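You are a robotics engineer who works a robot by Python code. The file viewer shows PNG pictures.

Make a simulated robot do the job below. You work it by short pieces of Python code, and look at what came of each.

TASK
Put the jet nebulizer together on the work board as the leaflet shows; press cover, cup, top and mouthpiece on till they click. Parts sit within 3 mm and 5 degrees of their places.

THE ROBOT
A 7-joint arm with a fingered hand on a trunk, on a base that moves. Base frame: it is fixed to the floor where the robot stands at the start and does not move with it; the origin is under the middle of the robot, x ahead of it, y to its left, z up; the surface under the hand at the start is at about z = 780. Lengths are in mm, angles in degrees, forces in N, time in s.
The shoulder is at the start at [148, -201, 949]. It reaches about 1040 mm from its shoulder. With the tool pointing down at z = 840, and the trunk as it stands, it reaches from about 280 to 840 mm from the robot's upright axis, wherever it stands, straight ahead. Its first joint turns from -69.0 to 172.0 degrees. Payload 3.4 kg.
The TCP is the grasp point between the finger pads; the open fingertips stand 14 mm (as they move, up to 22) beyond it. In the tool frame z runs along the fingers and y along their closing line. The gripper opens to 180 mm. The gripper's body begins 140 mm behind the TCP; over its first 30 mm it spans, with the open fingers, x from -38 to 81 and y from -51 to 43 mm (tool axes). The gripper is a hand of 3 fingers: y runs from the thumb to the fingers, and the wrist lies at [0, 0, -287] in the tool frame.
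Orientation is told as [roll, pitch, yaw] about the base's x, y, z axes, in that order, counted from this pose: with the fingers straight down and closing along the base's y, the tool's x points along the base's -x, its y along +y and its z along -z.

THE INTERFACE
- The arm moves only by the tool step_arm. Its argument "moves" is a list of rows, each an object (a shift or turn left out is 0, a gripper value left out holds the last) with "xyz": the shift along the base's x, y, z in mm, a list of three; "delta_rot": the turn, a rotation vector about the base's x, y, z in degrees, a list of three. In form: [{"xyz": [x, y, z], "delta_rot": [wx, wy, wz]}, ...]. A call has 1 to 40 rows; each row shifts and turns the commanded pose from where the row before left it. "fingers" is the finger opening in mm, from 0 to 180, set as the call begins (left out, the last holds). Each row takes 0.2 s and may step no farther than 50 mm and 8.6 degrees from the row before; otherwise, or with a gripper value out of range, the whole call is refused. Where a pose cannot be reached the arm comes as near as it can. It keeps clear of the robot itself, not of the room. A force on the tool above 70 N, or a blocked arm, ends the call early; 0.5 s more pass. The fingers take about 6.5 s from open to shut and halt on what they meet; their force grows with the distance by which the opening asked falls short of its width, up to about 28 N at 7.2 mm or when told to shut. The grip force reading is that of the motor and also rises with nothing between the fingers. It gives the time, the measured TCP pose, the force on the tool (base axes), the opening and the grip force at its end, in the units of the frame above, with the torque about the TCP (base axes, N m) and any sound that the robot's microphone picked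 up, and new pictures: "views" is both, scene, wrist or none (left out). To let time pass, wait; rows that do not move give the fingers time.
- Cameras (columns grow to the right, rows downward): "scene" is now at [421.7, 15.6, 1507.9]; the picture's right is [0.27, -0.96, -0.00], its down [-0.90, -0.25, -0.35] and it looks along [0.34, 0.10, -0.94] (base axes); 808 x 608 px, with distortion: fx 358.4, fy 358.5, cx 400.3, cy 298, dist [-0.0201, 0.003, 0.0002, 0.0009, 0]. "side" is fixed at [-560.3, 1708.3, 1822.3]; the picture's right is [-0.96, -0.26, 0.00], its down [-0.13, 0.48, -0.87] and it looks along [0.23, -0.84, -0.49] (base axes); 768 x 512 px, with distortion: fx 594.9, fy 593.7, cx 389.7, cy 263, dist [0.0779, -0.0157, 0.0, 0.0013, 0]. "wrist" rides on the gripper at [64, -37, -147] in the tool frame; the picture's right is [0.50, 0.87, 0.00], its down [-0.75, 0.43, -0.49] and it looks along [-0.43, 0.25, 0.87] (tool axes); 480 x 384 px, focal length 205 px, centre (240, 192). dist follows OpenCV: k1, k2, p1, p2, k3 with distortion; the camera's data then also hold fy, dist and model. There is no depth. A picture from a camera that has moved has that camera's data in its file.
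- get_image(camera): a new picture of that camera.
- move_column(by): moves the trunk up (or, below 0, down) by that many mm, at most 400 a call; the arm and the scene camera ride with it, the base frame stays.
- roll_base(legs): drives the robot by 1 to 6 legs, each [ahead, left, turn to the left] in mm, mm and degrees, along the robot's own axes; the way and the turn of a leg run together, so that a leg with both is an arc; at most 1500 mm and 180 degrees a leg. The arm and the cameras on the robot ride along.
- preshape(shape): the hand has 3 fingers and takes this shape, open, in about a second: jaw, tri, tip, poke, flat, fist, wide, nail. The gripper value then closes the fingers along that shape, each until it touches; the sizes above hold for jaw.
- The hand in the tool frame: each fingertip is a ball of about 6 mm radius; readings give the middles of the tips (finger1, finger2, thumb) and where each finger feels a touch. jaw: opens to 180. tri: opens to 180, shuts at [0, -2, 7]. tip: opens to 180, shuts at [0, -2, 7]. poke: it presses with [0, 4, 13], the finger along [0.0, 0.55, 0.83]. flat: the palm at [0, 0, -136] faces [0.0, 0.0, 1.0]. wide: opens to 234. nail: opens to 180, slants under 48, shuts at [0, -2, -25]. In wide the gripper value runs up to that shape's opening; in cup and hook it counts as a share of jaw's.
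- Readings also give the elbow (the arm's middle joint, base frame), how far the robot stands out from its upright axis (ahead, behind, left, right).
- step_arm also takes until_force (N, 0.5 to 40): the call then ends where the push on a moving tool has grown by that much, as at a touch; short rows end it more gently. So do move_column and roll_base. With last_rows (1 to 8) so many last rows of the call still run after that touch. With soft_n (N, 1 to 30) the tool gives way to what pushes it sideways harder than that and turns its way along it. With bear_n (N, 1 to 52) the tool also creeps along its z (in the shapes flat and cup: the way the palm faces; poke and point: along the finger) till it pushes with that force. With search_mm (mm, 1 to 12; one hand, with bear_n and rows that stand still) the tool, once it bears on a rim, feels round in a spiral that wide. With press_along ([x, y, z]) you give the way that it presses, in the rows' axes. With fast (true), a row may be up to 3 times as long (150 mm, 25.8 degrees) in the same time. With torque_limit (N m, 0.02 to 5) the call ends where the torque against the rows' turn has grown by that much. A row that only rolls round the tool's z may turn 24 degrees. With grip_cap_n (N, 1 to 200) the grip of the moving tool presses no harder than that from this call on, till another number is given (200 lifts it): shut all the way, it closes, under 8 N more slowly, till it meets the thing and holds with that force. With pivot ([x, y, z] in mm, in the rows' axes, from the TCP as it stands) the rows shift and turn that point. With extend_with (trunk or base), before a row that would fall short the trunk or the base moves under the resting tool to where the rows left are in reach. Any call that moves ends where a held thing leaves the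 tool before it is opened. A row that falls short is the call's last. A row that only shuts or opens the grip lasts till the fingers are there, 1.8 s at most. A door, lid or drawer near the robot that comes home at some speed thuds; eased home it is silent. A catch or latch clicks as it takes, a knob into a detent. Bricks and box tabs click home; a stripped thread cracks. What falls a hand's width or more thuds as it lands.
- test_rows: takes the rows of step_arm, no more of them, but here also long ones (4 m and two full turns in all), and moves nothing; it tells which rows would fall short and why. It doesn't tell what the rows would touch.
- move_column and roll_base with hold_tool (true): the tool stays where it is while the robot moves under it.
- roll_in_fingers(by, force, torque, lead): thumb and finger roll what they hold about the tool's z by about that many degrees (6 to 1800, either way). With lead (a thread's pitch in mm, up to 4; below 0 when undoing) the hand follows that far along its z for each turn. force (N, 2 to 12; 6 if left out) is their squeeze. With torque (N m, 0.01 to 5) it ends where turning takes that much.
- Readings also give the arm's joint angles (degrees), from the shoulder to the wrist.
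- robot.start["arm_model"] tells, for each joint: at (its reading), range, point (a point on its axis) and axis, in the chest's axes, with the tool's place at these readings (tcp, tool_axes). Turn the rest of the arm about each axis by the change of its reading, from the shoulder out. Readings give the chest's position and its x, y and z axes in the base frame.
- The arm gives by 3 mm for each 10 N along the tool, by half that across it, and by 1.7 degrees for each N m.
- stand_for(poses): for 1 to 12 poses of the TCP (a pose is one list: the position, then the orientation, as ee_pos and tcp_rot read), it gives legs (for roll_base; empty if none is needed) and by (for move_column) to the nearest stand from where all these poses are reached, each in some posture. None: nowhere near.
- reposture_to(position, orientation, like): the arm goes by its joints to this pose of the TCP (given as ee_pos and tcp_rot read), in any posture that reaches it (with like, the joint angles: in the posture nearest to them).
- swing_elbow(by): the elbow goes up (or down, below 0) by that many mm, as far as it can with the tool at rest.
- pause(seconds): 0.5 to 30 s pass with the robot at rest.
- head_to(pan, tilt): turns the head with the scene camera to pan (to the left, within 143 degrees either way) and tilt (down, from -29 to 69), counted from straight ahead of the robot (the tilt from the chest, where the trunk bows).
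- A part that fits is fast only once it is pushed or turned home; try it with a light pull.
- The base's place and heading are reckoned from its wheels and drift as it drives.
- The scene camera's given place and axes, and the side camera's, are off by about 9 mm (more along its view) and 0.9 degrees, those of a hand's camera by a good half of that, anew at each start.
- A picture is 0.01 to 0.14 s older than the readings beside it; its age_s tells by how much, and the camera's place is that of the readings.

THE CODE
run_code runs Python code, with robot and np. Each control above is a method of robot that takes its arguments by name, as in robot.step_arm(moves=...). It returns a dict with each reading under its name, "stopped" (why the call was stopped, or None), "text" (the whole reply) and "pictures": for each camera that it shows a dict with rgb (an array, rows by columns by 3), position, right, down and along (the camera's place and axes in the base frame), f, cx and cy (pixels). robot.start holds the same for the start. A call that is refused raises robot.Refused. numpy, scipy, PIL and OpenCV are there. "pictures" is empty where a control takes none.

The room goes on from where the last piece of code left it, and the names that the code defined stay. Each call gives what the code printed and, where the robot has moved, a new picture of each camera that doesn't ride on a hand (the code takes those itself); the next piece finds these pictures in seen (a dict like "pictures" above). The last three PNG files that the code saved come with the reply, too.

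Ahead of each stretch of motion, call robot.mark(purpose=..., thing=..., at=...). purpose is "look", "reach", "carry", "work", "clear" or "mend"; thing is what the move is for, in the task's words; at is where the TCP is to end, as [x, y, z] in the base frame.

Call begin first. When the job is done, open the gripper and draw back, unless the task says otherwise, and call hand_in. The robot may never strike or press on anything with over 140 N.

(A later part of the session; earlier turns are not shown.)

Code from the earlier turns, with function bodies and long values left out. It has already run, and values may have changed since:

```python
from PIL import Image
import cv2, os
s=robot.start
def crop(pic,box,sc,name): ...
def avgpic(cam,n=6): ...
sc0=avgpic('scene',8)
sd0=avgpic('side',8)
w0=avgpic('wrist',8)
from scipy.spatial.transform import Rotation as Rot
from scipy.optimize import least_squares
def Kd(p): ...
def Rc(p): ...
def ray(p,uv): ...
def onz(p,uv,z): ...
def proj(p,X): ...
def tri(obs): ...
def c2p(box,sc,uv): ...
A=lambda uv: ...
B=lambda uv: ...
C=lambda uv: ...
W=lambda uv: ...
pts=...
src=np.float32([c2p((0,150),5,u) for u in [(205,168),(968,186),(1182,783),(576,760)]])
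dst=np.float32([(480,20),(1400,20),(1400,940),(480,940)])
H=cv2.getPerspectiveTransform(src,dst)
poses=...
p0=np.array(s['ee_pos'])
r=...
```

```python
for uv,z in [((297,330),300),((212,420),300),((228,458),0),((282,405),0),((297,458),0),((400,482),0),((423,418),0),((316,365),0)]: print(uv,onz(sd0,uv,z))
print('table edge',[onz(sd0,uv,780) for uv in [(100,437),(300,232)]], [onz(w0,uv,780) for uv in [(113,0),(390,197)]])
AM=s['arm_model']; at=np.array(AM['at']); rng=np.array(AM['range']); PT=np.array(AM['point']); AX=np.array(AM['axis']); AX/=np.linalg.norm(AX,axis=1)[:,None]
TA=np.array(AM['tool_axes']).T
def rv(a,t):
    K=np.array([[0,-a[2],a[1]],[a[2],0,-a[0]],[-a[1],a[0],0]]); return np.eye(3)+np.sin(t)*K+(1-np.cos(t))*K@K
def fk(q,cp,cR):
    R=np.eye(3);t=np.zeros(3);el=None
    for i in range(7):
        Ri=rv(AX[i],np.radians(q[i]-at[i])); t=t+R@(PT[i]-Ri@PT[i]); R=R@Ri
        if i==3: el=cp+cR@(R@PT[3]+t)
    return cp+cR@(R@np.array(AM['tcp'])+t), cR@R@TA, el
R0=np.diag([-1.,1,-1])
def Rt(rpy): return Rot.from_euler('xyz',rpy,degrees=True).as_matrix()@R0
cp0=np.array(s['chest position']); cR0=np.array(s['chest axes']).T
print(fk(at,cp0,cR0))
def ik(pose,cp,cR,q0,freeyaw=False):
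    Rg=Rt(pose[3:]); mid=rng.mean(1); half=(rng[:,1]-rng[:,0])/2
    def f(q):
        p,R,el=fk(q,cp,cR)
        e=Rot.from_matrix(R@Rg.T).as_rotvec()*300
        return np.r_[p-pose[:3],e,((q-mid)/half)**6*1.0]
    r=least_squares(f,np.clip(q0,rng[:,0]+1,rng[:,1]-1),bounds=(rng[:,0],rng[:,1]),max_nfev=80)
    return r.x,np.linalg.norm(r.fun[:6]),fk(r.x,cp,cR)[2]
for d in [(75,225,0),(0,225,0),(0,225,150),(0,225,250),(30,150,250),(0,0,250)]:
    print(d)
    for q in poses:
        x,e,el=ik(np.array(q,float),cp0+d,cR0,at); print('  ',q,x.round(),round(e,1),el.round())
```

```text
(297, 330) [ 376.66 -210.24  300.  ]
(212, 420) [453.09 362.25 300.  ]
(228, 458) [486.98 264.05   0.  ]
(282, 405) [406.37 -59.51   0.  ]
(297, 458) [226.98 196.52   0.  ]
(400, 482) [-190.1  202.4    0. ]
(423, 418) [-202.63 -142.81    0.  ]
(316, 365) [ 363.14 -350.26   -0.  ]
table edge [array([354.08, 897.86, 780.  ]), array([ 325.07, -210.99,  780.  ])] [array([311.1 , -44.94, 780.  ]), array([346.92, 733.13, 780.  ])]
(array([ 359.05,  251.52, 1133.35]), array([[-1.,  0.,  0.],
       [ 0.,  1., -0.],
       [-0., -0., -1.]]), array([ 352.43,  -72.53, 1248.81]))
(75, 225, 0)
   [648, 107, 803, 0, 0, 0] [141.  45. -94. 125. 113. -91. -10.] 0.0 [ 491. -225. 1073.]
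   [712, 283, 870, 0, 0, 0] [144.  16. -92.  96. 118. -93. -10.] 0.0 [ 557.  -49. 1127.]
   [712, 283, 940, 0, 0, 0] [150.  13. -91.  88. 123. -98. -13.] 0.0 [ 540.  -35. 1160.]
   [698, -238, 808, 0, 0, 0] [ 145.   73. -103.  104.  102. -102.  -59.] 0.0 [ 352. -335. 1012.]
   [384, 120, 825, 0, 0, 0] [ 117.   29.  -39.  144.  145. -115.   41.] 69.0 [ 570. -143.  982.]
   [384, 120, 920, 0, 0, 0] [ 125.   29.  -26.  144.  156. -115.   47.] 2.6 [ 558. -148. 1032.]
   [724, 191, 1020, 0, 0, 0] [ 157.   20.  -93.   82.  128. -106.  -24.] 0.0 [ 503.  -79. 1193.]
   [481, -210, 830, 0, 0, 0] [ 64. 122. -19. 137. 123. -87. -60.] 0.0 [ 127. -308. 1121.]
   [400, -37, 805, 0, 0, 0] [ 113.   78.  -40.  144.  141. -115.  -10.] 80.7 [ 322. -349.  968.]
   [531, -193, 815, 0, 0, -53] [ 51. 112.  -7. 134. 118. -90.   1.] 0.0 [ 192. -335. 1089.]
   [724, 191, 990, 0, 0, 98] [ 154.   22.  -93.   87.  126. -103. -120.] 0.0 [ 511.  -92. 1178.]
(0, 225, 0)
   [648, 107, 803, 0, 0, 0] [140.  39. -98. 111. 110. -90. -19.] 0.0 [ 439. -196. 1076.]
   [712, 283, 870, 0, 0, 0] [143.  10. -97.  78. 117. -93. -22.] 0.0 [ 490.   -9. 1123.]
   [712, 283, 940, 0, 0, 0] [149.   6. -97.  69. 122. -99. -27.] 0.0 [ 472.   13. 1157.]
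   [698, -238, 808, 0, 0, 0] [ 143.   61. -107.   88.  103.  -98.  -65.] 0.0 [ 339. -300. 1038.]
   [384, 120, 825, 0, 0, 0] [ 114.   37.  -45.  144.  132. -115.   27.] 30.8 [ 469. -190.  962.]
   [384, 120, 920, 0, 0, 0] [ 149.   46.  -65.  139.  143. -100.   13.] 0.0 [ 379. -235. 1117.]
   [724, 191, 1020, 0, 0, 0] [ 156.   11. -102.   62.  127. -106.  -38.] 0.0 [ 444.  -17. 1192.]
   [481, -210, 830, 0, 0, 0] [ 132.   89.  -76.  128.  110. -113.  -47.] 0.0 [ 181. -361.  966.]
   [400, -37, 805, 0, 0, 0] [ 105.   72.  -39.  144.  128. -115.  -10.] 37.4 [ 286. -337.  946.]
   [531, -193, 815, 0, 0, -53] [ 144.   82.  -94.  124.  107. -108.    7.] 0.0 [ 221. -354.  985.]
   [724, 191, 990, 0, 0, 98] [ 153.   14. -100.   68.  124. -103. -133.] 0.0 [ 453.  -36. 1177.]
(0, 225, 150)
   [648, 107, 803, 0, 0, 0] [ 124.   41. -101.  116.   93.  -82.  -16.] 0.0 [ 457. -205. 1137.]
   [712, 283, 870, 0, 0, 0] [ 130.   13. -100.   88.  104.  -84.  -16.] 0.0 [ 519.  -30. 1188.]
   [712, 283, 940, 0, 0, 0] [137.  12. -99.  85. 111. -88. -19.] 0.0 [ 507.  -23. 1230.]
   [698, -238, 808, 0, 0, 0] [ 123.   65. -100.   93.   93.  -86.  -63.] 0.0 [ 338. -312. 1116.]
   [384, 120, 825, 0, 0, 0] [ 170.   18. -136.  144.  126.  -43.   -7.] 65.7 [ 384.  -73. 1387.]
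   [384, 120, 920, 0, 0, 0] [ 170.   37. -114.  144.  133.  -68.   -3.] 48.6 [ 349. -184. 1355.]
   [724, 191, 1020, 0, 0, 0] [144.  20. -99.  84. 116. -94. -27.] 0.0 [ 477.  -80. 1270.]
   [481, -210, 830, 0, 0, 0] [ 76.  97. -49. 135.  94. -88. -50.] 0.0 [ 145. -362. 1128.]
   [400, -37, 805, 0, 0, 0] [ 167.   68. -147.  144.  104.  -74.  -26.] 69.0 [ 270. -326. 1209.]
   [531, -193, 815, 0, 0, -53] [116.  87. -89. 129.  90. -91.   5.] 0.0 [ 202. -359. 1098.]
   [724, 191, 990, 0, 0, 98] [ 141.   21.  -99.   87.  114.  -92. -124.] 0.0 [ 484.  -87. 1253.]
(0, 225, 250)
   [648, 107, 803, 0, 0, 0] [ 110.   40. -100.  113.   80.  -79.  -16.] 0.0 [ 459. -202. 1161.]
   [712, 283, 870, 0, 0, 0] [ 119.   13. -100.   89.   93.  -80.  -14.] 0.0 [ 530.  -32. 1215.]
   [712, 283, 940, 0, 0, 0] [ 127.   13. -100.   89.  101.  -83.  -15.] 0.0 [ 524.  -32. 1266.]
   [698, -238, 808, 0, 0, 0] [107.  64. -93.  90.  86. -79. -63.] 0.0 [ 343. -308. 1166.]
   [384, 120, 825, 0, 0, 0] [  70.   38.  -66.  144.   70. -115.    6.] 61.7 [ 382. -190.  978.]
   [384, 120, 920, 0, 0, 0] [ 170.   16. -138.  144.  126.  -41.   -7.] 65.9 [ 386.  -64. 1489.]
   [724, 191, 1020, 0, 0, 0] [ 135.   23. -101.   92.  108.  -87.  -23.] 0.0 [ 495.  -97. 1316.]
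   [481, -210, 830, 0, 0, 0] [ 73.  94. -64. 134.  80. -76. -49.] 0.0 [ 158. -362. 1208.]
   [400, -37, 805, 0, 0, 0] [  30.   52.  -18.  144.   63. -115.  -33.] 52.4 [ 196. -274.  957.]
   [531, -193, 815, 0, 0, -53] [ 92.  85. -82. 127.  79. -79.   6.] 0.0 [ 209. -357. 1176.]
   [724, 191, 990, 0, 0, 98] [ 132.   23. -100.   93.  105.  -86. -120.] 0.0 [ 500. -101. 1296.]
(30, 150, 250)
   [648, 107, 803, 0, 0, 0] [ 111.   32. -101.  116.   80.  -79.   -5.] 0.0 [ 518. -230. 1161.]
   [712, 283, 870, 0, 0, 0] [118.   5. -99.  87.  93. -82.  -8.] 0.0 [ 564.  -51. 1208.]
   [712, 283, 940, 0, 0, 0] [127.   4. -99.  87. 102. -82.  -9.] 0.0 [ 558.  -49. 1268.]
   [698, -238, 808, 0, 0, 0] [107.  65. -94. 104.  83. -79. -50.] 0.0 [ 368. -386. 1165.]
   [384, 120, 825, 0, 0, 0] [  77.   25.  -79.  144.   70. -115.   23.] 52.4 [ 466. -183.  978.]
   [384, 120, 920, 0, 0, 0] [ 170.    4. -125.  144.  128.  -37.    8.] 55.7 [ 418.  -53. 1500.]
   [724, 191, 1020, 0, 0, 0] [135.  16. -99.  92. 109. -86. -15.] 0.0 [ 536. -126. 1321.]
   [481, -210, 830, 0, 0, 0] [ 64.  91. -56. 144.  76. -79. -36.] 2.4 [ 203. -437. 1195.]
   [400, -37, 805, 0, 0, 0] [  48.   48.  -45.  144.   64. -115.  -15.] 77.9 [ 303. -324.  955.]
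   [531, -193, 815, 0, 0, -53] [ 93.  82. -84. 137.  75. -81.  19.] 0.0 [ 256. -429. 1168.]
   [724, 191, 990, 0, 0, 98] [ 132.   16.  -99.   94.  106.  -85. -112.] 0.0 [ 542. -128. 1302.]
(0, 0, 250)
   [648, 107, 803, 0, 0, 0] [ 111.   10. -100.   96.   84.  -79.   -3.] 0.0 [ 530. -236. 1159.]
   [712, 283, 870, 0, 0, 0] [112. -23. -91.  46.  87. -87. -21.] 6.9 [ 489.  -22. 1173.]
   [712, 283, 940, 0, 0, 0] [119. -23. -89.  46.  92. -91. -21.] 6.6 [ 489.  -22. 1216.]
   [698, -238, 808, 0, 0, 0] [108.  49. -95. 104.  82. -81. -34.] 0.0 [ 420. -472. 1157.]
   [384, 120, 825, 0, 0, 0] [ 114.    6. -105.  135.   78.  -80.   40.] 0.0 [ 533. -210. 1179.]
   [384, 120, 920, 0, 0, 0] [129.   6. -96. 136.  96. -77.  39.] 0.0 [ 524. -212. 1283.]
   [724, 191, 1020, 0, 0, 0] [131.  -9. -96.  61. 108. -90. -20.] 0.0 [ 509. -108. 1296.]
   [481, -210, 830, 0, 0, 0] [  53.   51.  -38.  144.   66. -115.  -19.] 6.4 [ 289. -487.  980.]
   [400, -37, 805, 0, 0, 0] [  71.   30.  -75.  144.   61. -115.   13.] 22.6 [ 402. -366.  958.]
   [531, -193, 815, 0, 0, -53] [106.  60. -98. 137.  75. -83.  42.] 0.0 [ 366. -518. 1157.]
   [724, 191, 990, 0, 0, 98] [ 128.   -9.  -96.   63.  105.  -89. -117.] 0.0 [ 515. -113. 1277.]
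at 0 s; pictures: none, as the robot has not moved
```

```python
for z in (800,850,900,950): print('counter edge',z,[onz(sd0,uv,z) for uv in [(401,511),(511,184)]])
poses2=[[648,107,803,0,0,0],[712,283,930,0,0,0],[698,-238,808,0,0,0],[698,-238,900,0,0,0],[384,120,825,0,0,0],[724,191,1010,0,0,0],[481,-210,830,0,0,0],[400,-37,805,0,0,0]]
def chest(dx,dy,h,dz=0):
    Rz=rv([0,0,1],np.radians(h)); b=np.array([5.4,-3.6,0]); return b+np.array([dx,dy,dz])+Rz@(cp0-b),Rz@cR0
qs=np.array([140,40,-95,110,110,-90,-10.])
for d in [(-40,225,0),(-60,225,0),(-40,150,0),(-60,150,0),(-20,120,0),(0,100,0),(0,225,-15),(0,260,-20),(20,300,-25),(0,200,-15)]:
    print(d); cp,cR=chest(*d)
    for q in poses2:
        x,e,el=ik(np.array(q,float),cp,cR,qs); print('  ',q,x.round(),round(e,1),el.round())
```

```text
.  ])]
counter edge 850 [array([-381.02,  968.78,  850.  ]), array([-432.12, -749.64,  850.  ])]
counter edge 900 [array([-390.24, 1006.81,  900.  ]), array([-438.72, -623.25,  900.  ])]
counter edge 950 [array([-399.46, 1044.84,  950.  ]), array([-445.31, -496.85,  950.  ])]
(-40, 225, 0)
   [648, 107, 803, 0, 0, 0] [ 140.   36. -100.  103.  110.  -90.  -25.] 0.0 [ 412. -175. 1078.]
   [712, 283, 930, 0, 0, 0] [ 147.    1. -101.   57.  122.  -99.  -34.] 0.0 [ 439.   47. 1145.]
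   [698, -238, 808, 0, 0, 0] [ 142.   55. -108.   77.  104.  -97.  -69.] 0.0 [ 334. -273. 1047.]
   [698, -238, 900, 0, 0, 0] [ 151.   49. -112.   68.  109. -103.  -73.] 0.0 [ 341. -246. 1097.]
   [384, 120, 825, 0, 0, 0] [ 170.   44. -107.  144.  132.  -76.   -2.] 5.1 [ 288. -224. 1183.]
   [724, 191, 1010, 0, 0, 0] [ 154.    4. -107.   48.  127. -106.  -47.] 0.0 [ 417.   27. 1179.]
   [481, -210, 830, 0, 0, 0] [ 145.   84.  -92.  122.  108. -111.  -48.] 0.0 [ 171. -356.  982.]
   [400, -37, 805, 0, 0, 0] [ 170.   73. -115.  144.  123.  -95.  -21.] 12.5 [ 201. -336. 1055.]
(-60, 225, 0)
   [648, 107, 803, 0, 0, 0] [ 140.   34. -101.   98.  110.  -90.  -27.] 0.0 [ 399. -164. 1079.]
   [712, 283, 930, 0, 0, 0] [ 146.   -3. -102.   49.  122. -100.  -39.] 0.0 [ 421.   73. 1136.]
   [698, -238, 808, 0, 0, 0] [ 141.   51. -109.   71.  104.  -96.  -72.] 0.0 [ 333. -257. 1050.]
   [698, -238, 900, 0, 0, 0] [ 149.   45. -113.   61.  110. -102.  -76.] 0.0 [ 340. -226. 1101.]
   [384, 120, 825, 0, 0, 0] [144.  48. -83. 143. 124. -92.   7.] 0.0 [ 332. -243. 1084.]
   [724, 191, 1010, 0, 0, 0] [ 152.   -2. -109.   35.  127. -109.  -53.] 0.0 [ 404.   67. 1165.]
   [481, -210, 830, 0, 0, 0] [ 146.   81.  -95.  119.  107. -109.  -49.] 0.0 [ 166. -352.  991.]
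   [400, -37, 805, 0, 0, 0] [151.  74. -96. 144. 119. -99. -18.] 0.4 [ 200. -338. 1024.]
(-40, 150, 0)
   [648, 107, 803, 0, 0, 0] [139.  27. -99.  99. 111. -89. -19.] 0.0 [ 439. -196. 1085.]
   [712, 283, 930, 0, 0, 0] [ 145.  -13.  -97.   40.  119. -103.  -36.] 0.0 [ 433.   63. 1122.]
   [698, -238, 808, 0, 0, 0] [ 142.   52. -107.   85.  105.  -95.  -59.] 0.0 [ 346. -337. 1053.]
   [698, -238, 900, 0, 0, 0] [ 151.   47. -110.   76.  111. -102.  -62.] 0.0 [ 347. -312. 1102.]
   [384, 120, 825, 0, 0, 0] [143.  35. -80. 141. 124. -88.  17.] 0.0 [ 401. -247. 1105.]
   [724, 191, 1010, 0, 0, 0] [ 151.   -9. -103.   30.  124. -110.  -48.] 0.0 [ 419.   42. 1157.]
   [481, -210, 830, 0, 0, 0] [ 147.   78.  -93.  128.  112. -107.  -37.] 0.0 [ 203. -422. 1003.]
   [400, -37, 805, 0, 0, 0] [ 170.   58. -115.  144.  126.  -83.  -13.] 15.0 [ 252. -362. 1126.]
(-60, 150, 0)
   [648, 107, 803, 0, 0, 0] [ 139.   25. -100.   94.  111.  -89.  -22.] 0.0 [ 423. -185. 1085.]
   [712, 283, 930, 0, 0, 0] [ 138.  -21.  -75.   21.   92. -111.  -45.] 2.2 [ 406.  118. 1086.]
   [698, -238, 808, 0, 0, 0] [ 141.   49. -107.   79.  106.  -95.  -61.] 0.0 [ 341. -322. 1056.]
   [698, -238, 900, 0, 0, 0] [ 150.   43. -111.   70.  112. -101.  -65.] 0.0 [ 343. -294. 1106.]
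   [384, 120, 825, 0, 0, 0] [142.  35. -82. 138. 122. -89.  15.] 0.0 [ 383. -248. 1102.]
   [724, 191, 1010, 0, 0, 0] [ 145.  -13.  -85.   20.  103. -115.  -52.] 8.2 [ 405.   69. 1132.]
   [481, -210, 830, 0, 0, 0] [ 147.   76.  -96.  125.  111. -106.  -38.] 0.0 [ 196. -417. 1010.]
   [400, -37, 805, 0, 0, 0] [ 170.   58. -116.  144.  124.  -82.  -13.] 2.4 [ 234. -361. 1126.]
(-20, 120, 0)
   [648, 107, 803, 0, 0, 0] [139.  24. -97. 101. 111. -88. -15.] 0.0 [ 463. -212. 1088.]
   [712, 283, 930, 0, 0, 0] [ 145.  -14.  -95.   41.  118. -103.  -32.] 0.0 [ 448.   45. 1123.]
   [698, -238, 808, 0, 0, 0] [ 142.   54. -106.   92.  106.  -95.  -53.] 0.0 [ 358. -373. 1053.]
   [698, -238, 900, 0, 0, 0] [ 151.   49. -108.   84.  112. -102.  -56.] 0.0 [ 358. -351. 1101.]
   [384, 120, 825, 0, 0, 0] [143.  29. -78. 141. 124. -87.  23.] 0.0 [ 437. -244. 1112.]
   [724, 191, 1010, 0, 0, 0] [ 152.   -9. -102.   37.  126. -109.  -42.] 0.0 [ 433.    8. 1166.]
   [481, -210, 830, 0, 0, 0] [ 147.   78.  -91.  133.  115. -106.  -31.] 0.0 [ 226. -451. 1006.]
   [400, -37, 805, 0, 0, 0] [ 170.   52. -112.  144.  130.  -80.   -9.] 24.8 [ 290. -367. 1152.]
(0, 100, 0)
   [648, 107, 803, 0, 0, 0] [139.  23. -96. 104. 112. -88. -11.] 0.0 [ 486. -223. 1090.]
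   [712, 283, 930, 0, 0, 0] [ 145.  -14.  -94.   45.  119. -102.  -28.] 0.0 [ 465.   25. 1127.]
   [698, -238, 808, 0, 0, 0] [ 143.   55. -105.   98.  106.  -96.  -48.] 0.0 [ 370. -400. 1052.]
   [698, -238, 900, 0, 0, 0] [ 152.   51. -106.   90.  112. -102.  -51.] 0.0 [ 370. -379. 1098.]
   [384, 120, 825, 0, 0, 0] [142.  25. -76. 141. 125. -86.  28.] 0.0 [ 467. -238. 1117.]
   [724, 191, 1010, 0, 0, 0] [ 153.   -7. -100.   43.  127. -107.  -37.] 0.0 [ 450.  -21. 1174.]
   [481, -210, 830, 0, 0, 0] [ 146.   78.  -89.  137.  118. -106.  -26.] 0.0 [ 246. -470. 1007.]
   [400, -37, 805, 0, 0, 0] [ 170.   48. -110.  144.  134.  -78.   -6.] 33.8 [ 321. -366. 1170.]
(0, 225, -15)
   [648, 107, 803, 0, 0, 0] [139.  17. -96.  98. 112. -88. -25.] 0.0 [ 409. -173. 1092.]
   [712, 283, 930, 0, 0, 0] [ 145.  -20.  -89.   44.  117. -103.  -38.] 0.0 [ 428.   70. 1123.]
   [698, -238, 808, 0, 0, 0] [ 139.   36. -106.   76.  108.  -93.  -68.] 0.0 [ 333. -283. 1069.]
   [698, -238, 900, 0, 0, 0] [ 147.   31. -109.   66.  115.  -99.  -73.] 0.0 [ 337. -252. 1119.]
   [384, 120, 825, 0, 0, 0] [143.  30. -77. 142. 125. -87.   9.] 0.0 [ 346. -246. 1113.]
   [724, 191, 1010, 0, 0, 0] [ 151.  -18.  -93.   31.  120. -111.  -51.] 0.1 [ 412.   60. 1154.]
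   [481, -210, 830, 0, 0, 0] [ 147.   66.  -98.  122.  112. -101.  -47.] 0.0 [ 161. -375. 1040.]
   [400, -37, 805, 0, 0, 0] [ 170.   51. -115.  144.  126.  -77.  -24.] 3.4 [ 179. -321. 1155.]
(0, 260, -20)
   [648, 107, 803, 0, 0, 0] [138.  13. -96.  94. 112. -88. -30.] 0.0 [ 385. -151. 1092.]
   [712, 283, 930, 0, 0, 0] [ 143.  -23.  -82.   42.  109. -106.  -40.] 1.9 [ 417.   87. 1107.]
   [698, -238, 808, 0, 0, 0] [ 137.   28. -107.   66.  110.  -92.  -75.] 0.0 [ 331. -238. 1069.]
   [698, -238, 900, 0, 0, 0] [ 145.   22. -110.   54.  117.  -99.  -81.] 0.0 [ 339. -200. 1117.]
   [384, 120, 825, 0, 0, 0] [143.  30. -78. 141. 124. -87.   2.] 0.0 [ 305. -239. 1111.]
   [724, 191, 1010, 0, 0, 0] [ 148.  -23.  -78.   25.  105. -115.  -56.] 4.2 [ 402.   92. 1135.]
   [481, -210, 830, 0, 0, 0] [146.  60. -99. 117. 111. -98. -53.] 0.0 [ 143. -343. 1054.]
   [400, -37, 805, 0, 0, 0] [143.  54. -88. 142. 119. -92. -22.] 0.0 [ 180. -330. 1064.]
(20, 300, -25)
   [648, 107, 803, 0, 0, 0] [138.  12. -95.  95. 112. -88. -33.] 0.0 [ 372. -137. 1093.]
   [712, 283, 930, 0, 0, 0] [ 146.  -22.  -86.   47.  117. -103.  -42.] 0.0 [ 412.   90. 1125.]
   [698, -238, 808, 0, 0, 0] [ 136.   23. -107.   60.  110.  -93.  -81.] 0.0 [ 333. -200. 1068.]
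   [698, -238, 900, 0, 0, 0] [ 143.   16. -111.   46.  117. -100.  -88.] 0.0 [ 347. -157. 1112.]
   [384, 120, 825, 0, 0, 0] [143.  32. -78. 142. 125. -87.  -3.] 0.0 [ 272. -230. 1111.]
   [724, 191, 1010, 0, 0, 0] [ 148.  -23.  -78.   28.  107. -115.  -57.] 0.4 [ 404.   99. 1138.]
   [481, -210, 830, 0, 0, 0] [ 145.   57. -100.  113.  111.  -97.  -59.] 0.0 [ 131. -308. 1060.]
   [400, -37, 805, 0, 0, 0] [143.  54. -89. 140. 118. -92. -28.] 0.0 [ 148. -304. 1063.]
(0, 200, -15)
   [648, 107, 803, 0, 0, 0] [138.  14. -95.  96. 112. -88. -24.] 0.0 [ 418. -180. 1093.]
   [712, 283, 930, 0, 0, 0] [ 142.  -23.  -82.   41.  108. -106.  -36.] 4.0 [ 431.   63. 1106.]
   [698, -238, 808, 0, 0, 0] [ 139.   36. -106.   79.  109.  -92.  -64.] 0.0 [ 336. -304. 1071.]
   [698, -238, 900, 0, 0, 0] [ 147.   31. -108.   69.  115.  -99.  -69.] 0.0 [ 338. -274. 1121.]
   [384, 120, 825, 0, 0, 0] [142.  25. -77. 140. 124. -87.  12.] 0.0 [ 365. -247. 1116.]
   [724, 191, 1010, 0, 0, 0] [ 148.  -23.  -80.   24.  107. -115.  -51.] 1.7 [ 413.   68. 1137.]
   [481, -210, 830, 0, 0, 0] [ 146.   64.  -97.  124.  113. -100.  -43.] 0.0 [ 172. -397. 1045.]
   [400, -37, 805, 0, 0, 0] [ 170.   47. -114.  144.  127.  -74.  -21.] 3.8 [ 195. -329. 1172.]
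at 0 s; pictures: none, as the robot has not moved
```

```python
robot.mark(purpose='reach',thing='filter',at=[648,107,805])
r=robot.roll_base(legs=[[-70,250,0]]); print(r['text'])
cur=r
p0=np.array(cur['ee_pos'])
for q in poses2+[[724,191,975,0,0,0]]:
    t=robot.test_rows(moves=[{'xyz':list(map(float,np.array(q[:3])-p0)),'delta_rot':[0,0,q[5]]}]); print(q,t['text'].split('\n')[0])
sc1=avgpic('scene',6); w1=avgpic('wrist',6)
crop(w1,(0,0,480,384),2,'c.png')
```

```text
time_s: 2.4
ee_pos: [288.6, 500.6, 1132.8]
tcp_rot: [0.1, 0.0, 0.4]
ft_force: [0.9, 0.0, 0.7]
torque: [0.01, 0.01, 0.03]
finger_gap: 179.7
finger_force: 0.1
shape: jaw
fingertips: [[83.5, 48.4, 6.7], [-83.3, 47.5, 6.8], [0.3, -96.3, 7.3]]
joint angles: [169.1, -15.5, -60.9, 64.6, 136.1, -115.2, 14.7]
elbow: [280.4, 173.1, 1250.4]
trunk travel left (down, up): [-64.0, 479.0]
robot x, y, heading: [-73.3, 245.8, 0.5]
stands out: [478.0, 276.0, 310.0, 274.0]
chest position: [59.0, 244.4, 956.5]
chest axes: [[0.8988, 0.0057, -0.4382], [-0.0062, 1.0, 0.0001], [0.4382, 0.0026, 0.8989]]
head pan, tilt: [15.7, 69.3]
[648, 107, 803, 0, 0, 0] every row is in reach
[712, 283, 930, 0, 0, 0] every row is in reach
[698, -238, 808, 0, 0, 0] every row is in reach
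[698, -238, 900, 0, 0, 0] every row is in reach
[384, 120, 825, 0, 0, 0] every row is in reach
[724, 191, 1010, 0, 0, 0] every row is in reach
[481, -210, 830, 0, 0, 0] every row is in reach
[400, -37, 805, 0, 0, 0] every row is in reach
[724, 191, 975, 0, 0, 0] every row is in reach
at 2 s; pictures: scene, side, c.png
```

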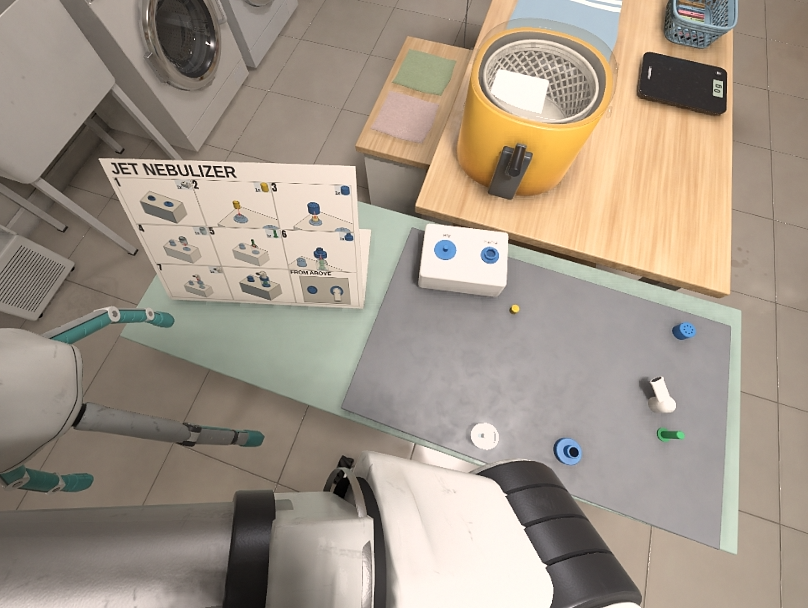

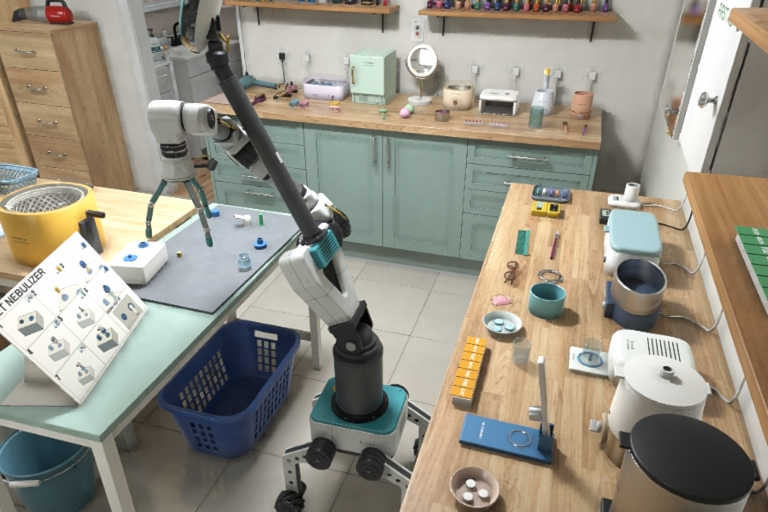

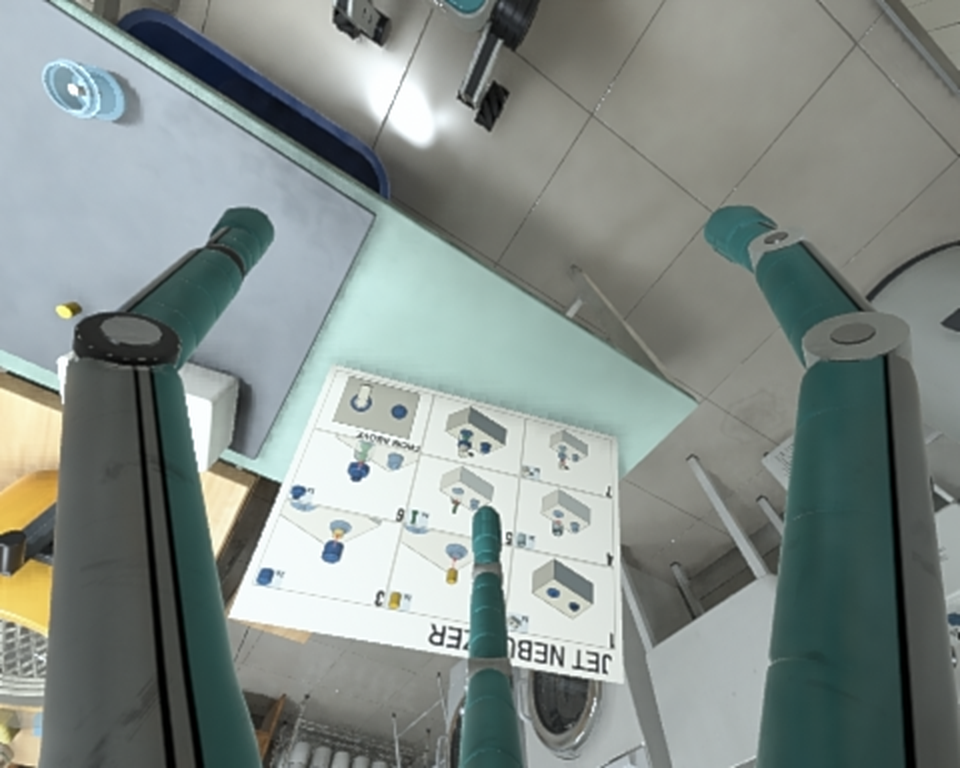

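```python
from scipy.interpolate import CubicSpline
LOG=[]
def show(r):
    print('t',r['time_s'],'pos',r['ee_pos'],'rot',r['tcp_rot'],'F',r['ft_force'],'T',r['torque'],'gap',r['finger_gap'],'ff',r['finger_force'],'stop',r['stopped'])
    print('  tips',r['fingertips'],'q',r['joint angles'])
    skip=('time_s','ee_pos','tcp_rot','ft_force:','torque:','finger_gap','finger_force','shape','fingertips:','joint angles','elbow','trunk travel','robot x','stands out','chest','head pan')
    ex=[l for l in r['text'].split('\n') if not l.startswith(skip)]
    if ex: print('  ',' | '.join(ex))
def step(moves,**kw):
    global cur
    cur=robot.step_arm(moves=moves,**kw); LOG.append(cur); show(cur); return cur
def path_rows(pts,rpy=None,v=200,blend=40,nmin=2,w=35,rot_span=(0,1)):
    P=[np.array(cur['ee_pos'],float)]+[np.array(p,float) for p in pts]
    D=[P[0]]
    for i in range(1,len(P)-1):
        a,b,c=P[i-1],P[i],P[i+1]; la,lc=np.linalg.norm(b-a),np.linalg.norm(c-b)
        s0=b+(a-b)/la*min(blend,la*0.5); s1=b+(c-b)/lc*min(blend,lc*0.5)
        for t in np.linspace(0,1,12): D.append((1-t)**2*s0+2*t*(1-t)*b+t*t*s1)
    D.append(P[-1]); D=np.array(D); L=np.r_[0,np.cumsum(np.linalg.norm(np.diff(D,axis=0),axis=1))]
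    rvec=np.zeros(3) if rpy is None else (Rot.from_euler('xyz',rpy,degrees=True)*Rot.from_euler('xyz',cur['tcp_rot'],degrees=True).inv()).as_rotvec(degrees=True)
    n=nmin
    while True:
        k=np.arange(n); wgt=np.minimum(np.minimum(k+0.6,n-k-0.4)/2.6,1); wgt/=wgt.sum(); u=np.r_[0,np.cumsum(wgt)]
        ur=np.clip((u-rot_span[0])/(rot_span[1]-rot_span[0]),0,1)
        if wgt.max()*L[-1]<=v*0.2 and np.diff(ur).max()*np.linalg.norm(rvec)<=w*0.2: break
        n+=1
    X=np.array([np.interp(u*L[-1],L,D[:,j]) for j in range(3)]).T
    return [{'xyz':[float(x) for x in X[i+1]-X[i]],'delta_rot':[float(x) for x in rvec*(ur[i+1]-ur[i])]} for i in range(n)]
def go(pts,rpy=None,v=200,blend=40,nmin=2,w=35,rot_span=(0,1),**kw):
    return step(path_rows(pts,rpy,v,blend,nmin,w,rot_span),**kw)
WP={}
def snap(name,n=6,sc=2.5):
    p=avgpic('wrist',n); p['r']=cur; WP[name]=p; crop(p,(0,0,480,384),sc,'w_%s.png'%name); return p
w0['r']=s; w1['r']=cur; WP['s0']=w0; WP['s1']=w1
go([[545,220,1000]],[0,0,-18],v=150,fingers=48)
snap('f1')
```

```text
t 6.8 pos [541.0, 221.3, 1000.1] rot [0.0, 0.1, -18.0] F [1.0, -0.1, -0.3] T [-0.02, -0.03, -0.04] gap 46.6 ff 0.1 stop None
  tips [[26.4, 15.0, 6.1], [-26.3, 15.1, 6.6], [-0.1, -30.6, 8.6]] q [148.8, 23.5, -79.8, 92.9, 123.1, -109.8, 6.4]
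   joints allow a turn about the tool's z of: [180.0, -180.0]
at 7 s; pictures: scene, side, w_f1.png
```

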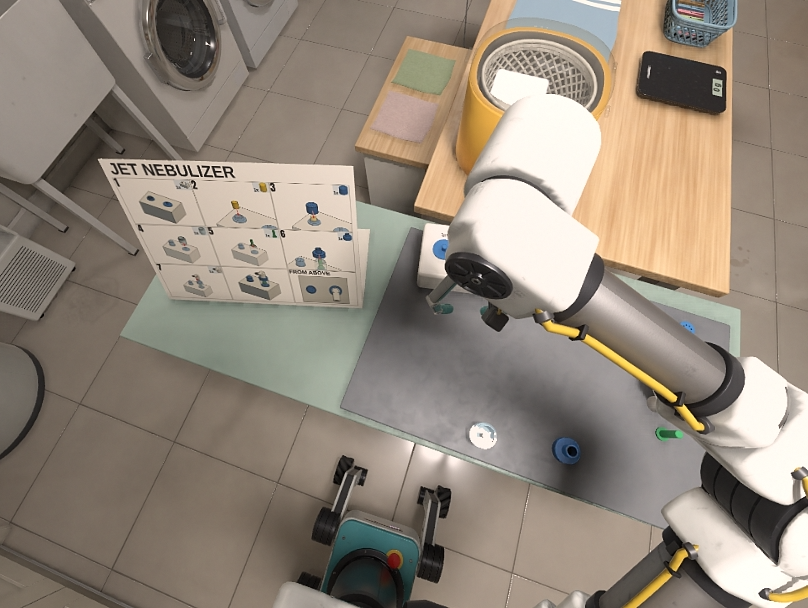

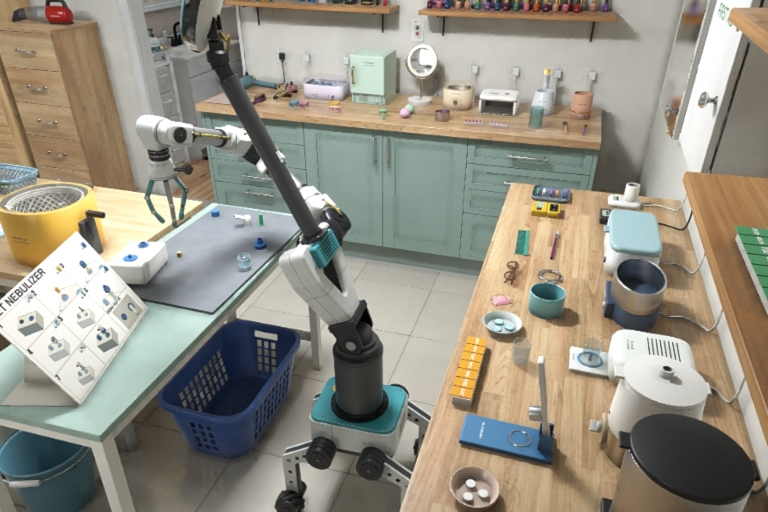

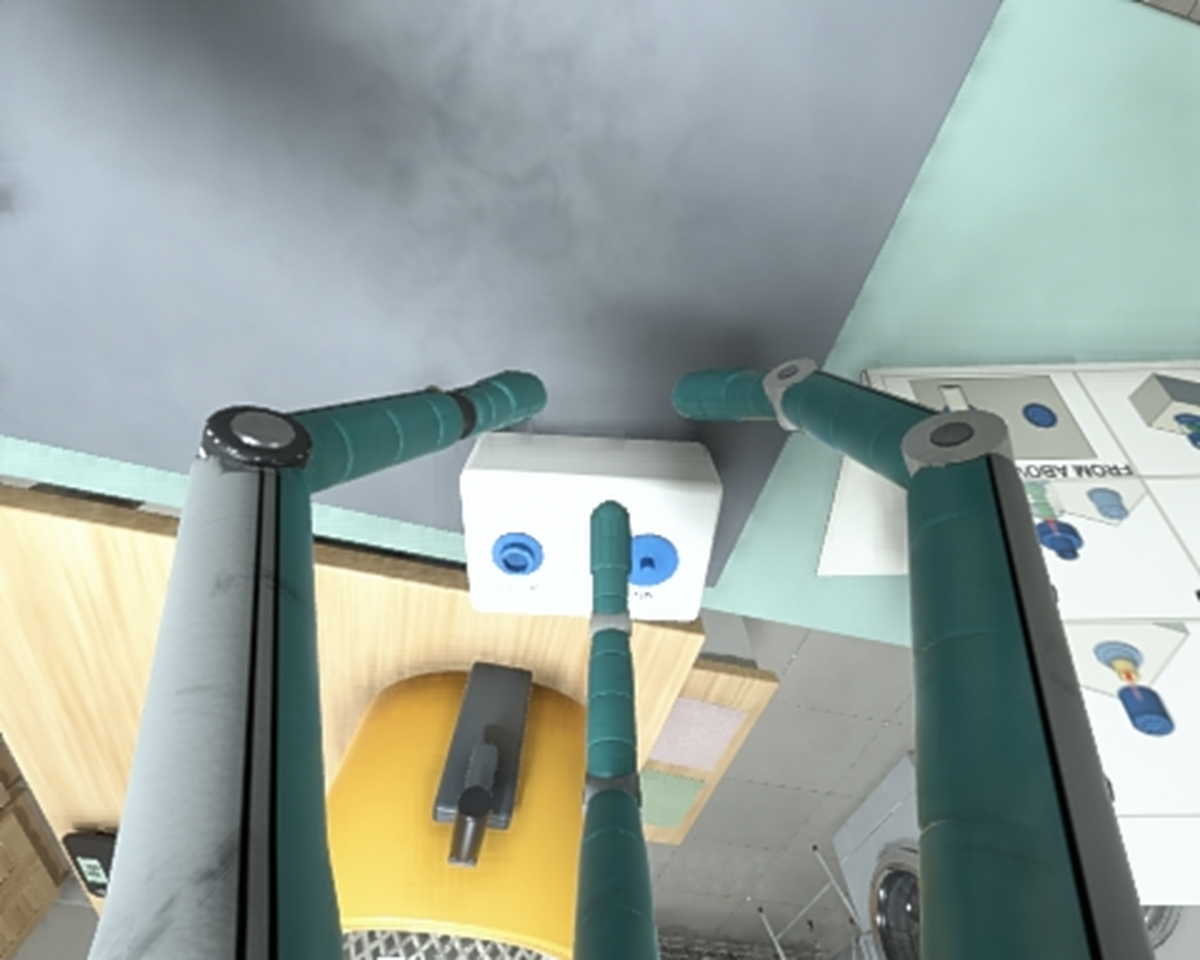

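```python
print(cur['robot x, y, heading'],cur['chest position'],cur['chest axes'])
go([[636,118,900]],[0,0,-27],v=150)
print(cur['robot x, y, heading'],cur['chest position'],cur['chest axes'])
p=snap('f2'); print({k:v for k,v in p.items() if k not in('rgb','r')})
```

```text
[-73.2, 245.3, 0.4] [61.8, 241.1, 958.0] [[0.8991, 0.0067, -0.4377], [-0.006, 1.0, 0.0029], [0.4377, 0.0, 0.8991]]
t 9.1 pos [636.8, 114.9, 897.7] rot [-0.2, 0.1, -26.8] F [0.1, -0.1, -0.1] T [0.0, -0.01, 0.02] gap 46.6 ff 0.0 stop None
  tips [[26.4, 15.0, 6.1], [-26.3, 15.1, 6.6], [-0.1, -30.6, 8.6]] q [142.3, 32.7, -91.5, 91.2, 112.9, -102.4, -2.2]
   joints allow a turn about the tool's z of: [190.0, -170.0]
[-73.2, 245.3, 0.4] [61.0, 241.9, 956.6] [[0.8995, 0.007, -0.4368], [-0.0061, 1.0, 0.0036], [0.4368, -0.0006, 0.8995]]
{'position': array([ 562.3,  110.7, 1045.4]), 'right': array([-0.06,  1.  , -0.  ]), 'down': array([0.87, 0.05, 0.49]), 'along': array([ 0.49,  0.03, -0.87]), 'f': 205.2, 'cx': 240.0, 'cy': 192.0, 'age_s': 0.032}
at 9 s; pictures: scene, side, w_f2.png
```

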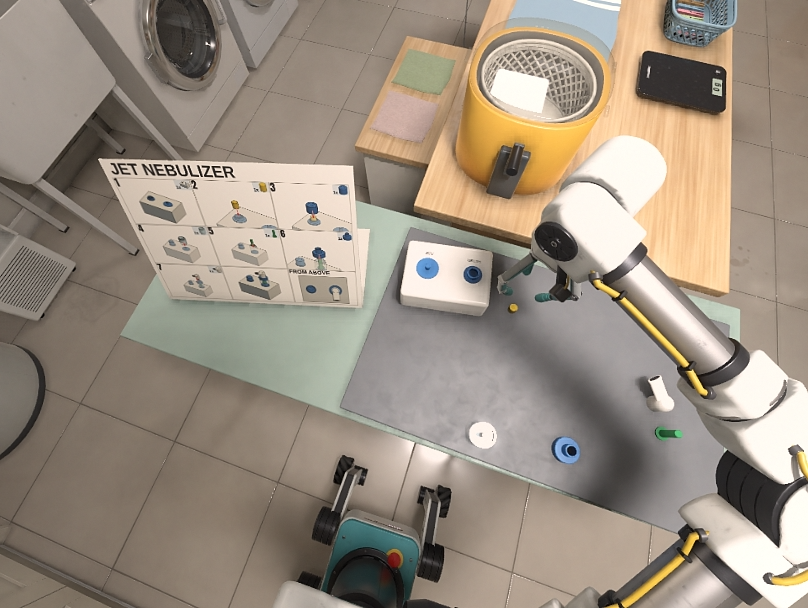

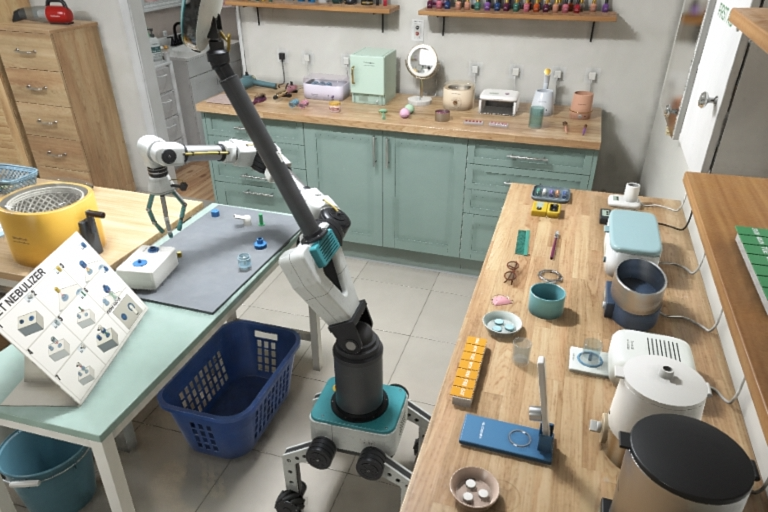

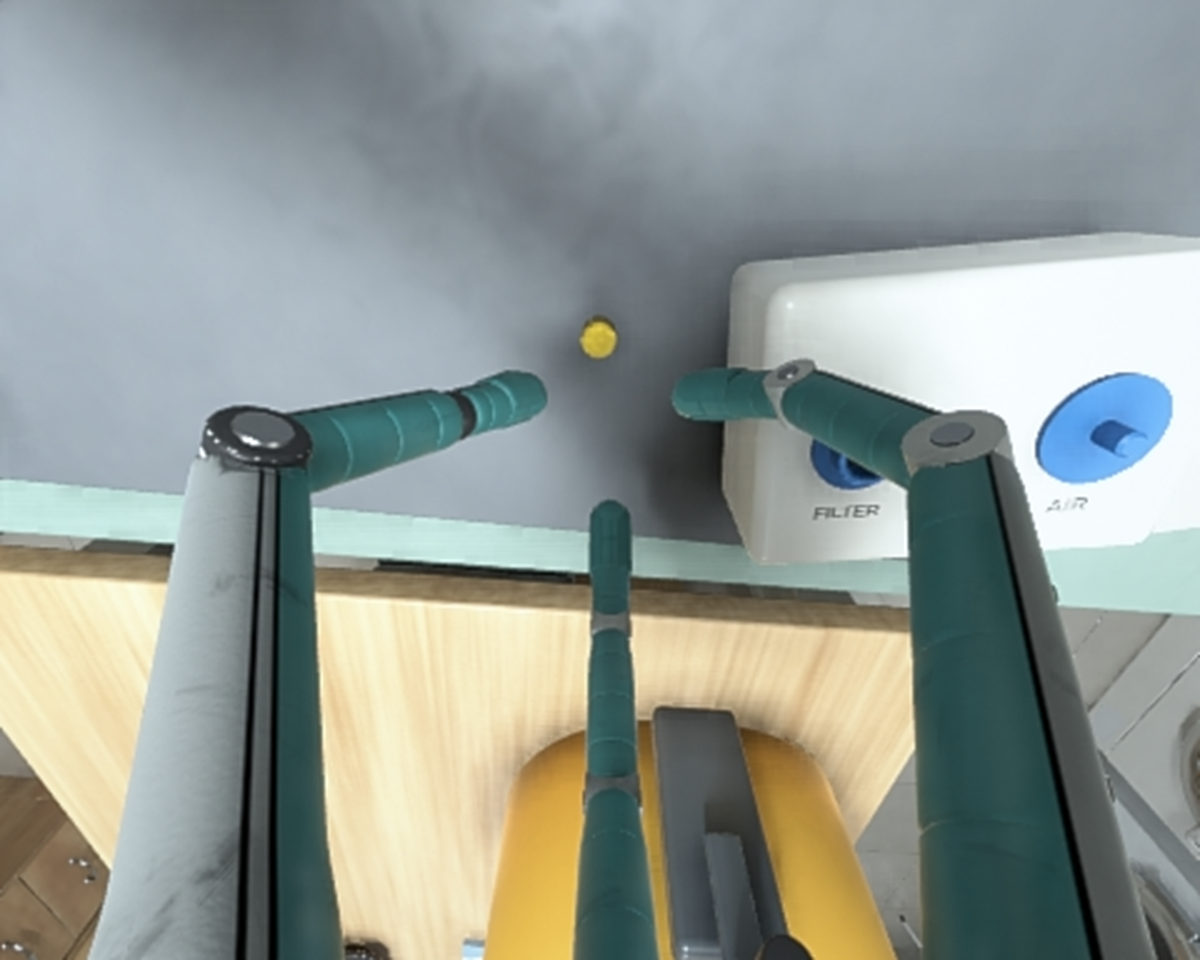

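```python
from PIL import ImageDraw
def toolpose(r): return np.array(r['ee_pos'],float),Rt(r['tcp_rot'])
for k,p in WP.items():
    t,R=toolpose(p['r']); print(k,R.T@(p['position']-t),Rot.from_matrix(R.T@Rc(p)).as_rotvec(degrees=True))
def overlay(p,box,sc,name,curves=(),pts=()):
    im=Image.fromarray(np.clip(p['rgb'],0,255).astype(np.uint8)).crop(box); im=im.resize((int(im.width*sc),int(im.height*sc)),Image.BICUBIC); d=ImageDraw.Draw(im)
    T=lambda uv:((uv[0]+.5-box[0])*sc,(uv[1]+.5-box[1])*sc)
    for c in curves:
        for u in c:
            x,y=T(u); d.ellipse([x-1,y-1,x+1,y+1],fill=(255,0,0))
    for u in pts:
        x,y=T(u); d.line([x-5,y,x+5,y],fill=(255,0,255)); d.line([x,y-5,x,y+5],fill=(255,0,255))
    im.save(name)
def sph(p,X,r,n=40):
    v=X-p['position']; v/=np.linalg.norm(v); a=np.cross(v,[1,0,0.]);a/=np.linalg.norm(a);b=np.cross(v,a); th=np.linspace(0,2*np.pi,n,endpoint=False)
    return proj(p,X+r*(np.outer(np.cos(th),a)+np.outer(np.sin(th),b)))
def tipsW(r):
    t,R=toolpose(r); return t+np.array(r['fingertips'])@R.T
p=WP['f2']; overlay(p,(180,110,320,240),8,'a.png',[sph(p,X,6) for X in tipsW(p['r'])])
p=WP['s0']; overlay(p,(80,80,400,290),4,'b.png',[sph(p,X,6) for X in tipsW(p['r'])])
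sc2=avgpic('scene',6); sd2=avgpic('side',6)
crop(sd2,(110,170,210,300),8,'c.png')
W2=lambda uv:c2p((0,0),2.5,uv)
print(tri([(WP['f2'],W2((599,340))),(WP['s1'],W((66,312)))]),tri([(WP['f2'],W2((599,340))),(WP['s0'],c2p((130,160),10,(125,187)))]))
for uv in [(772,288),(765,562),(1105,428),(850,460)]: print(onz(WP['f2'],W2(uv),850))
print(onz(WP['f1'],W2((517,554)),850),onz(WP['f1'],W2((648,560)),850))
```

```text
s0 [  63.86  -36.6  -146.29] [-26.77 -15.47  58.7 ]
s1 [  63.57  -37.9  -146.47] [-26.53 -15.33  58.73]
f1 [  62.51  -36.21 -146.99] [-26.79 -15.5   58.55]
f2 [  64.86  -37.85 -147.46] [-26.78 -15.34  58.67]
(array([622.49, 112.79, 801.58]), [0.2, 0.2]) (array([621.7 , 112.75, 805.22]), [0.2, 0.2])
[588.64 173.77 850.  ]
[711.79 197.52 850.  ]
[635.14 322.9  850.  ]
[655.56 222.17 850.  ]
[706.92 194.27 850.  ] [692.43 288.37 850.  ]
at 9 s; pictures: a.png, b.png, c.png
```

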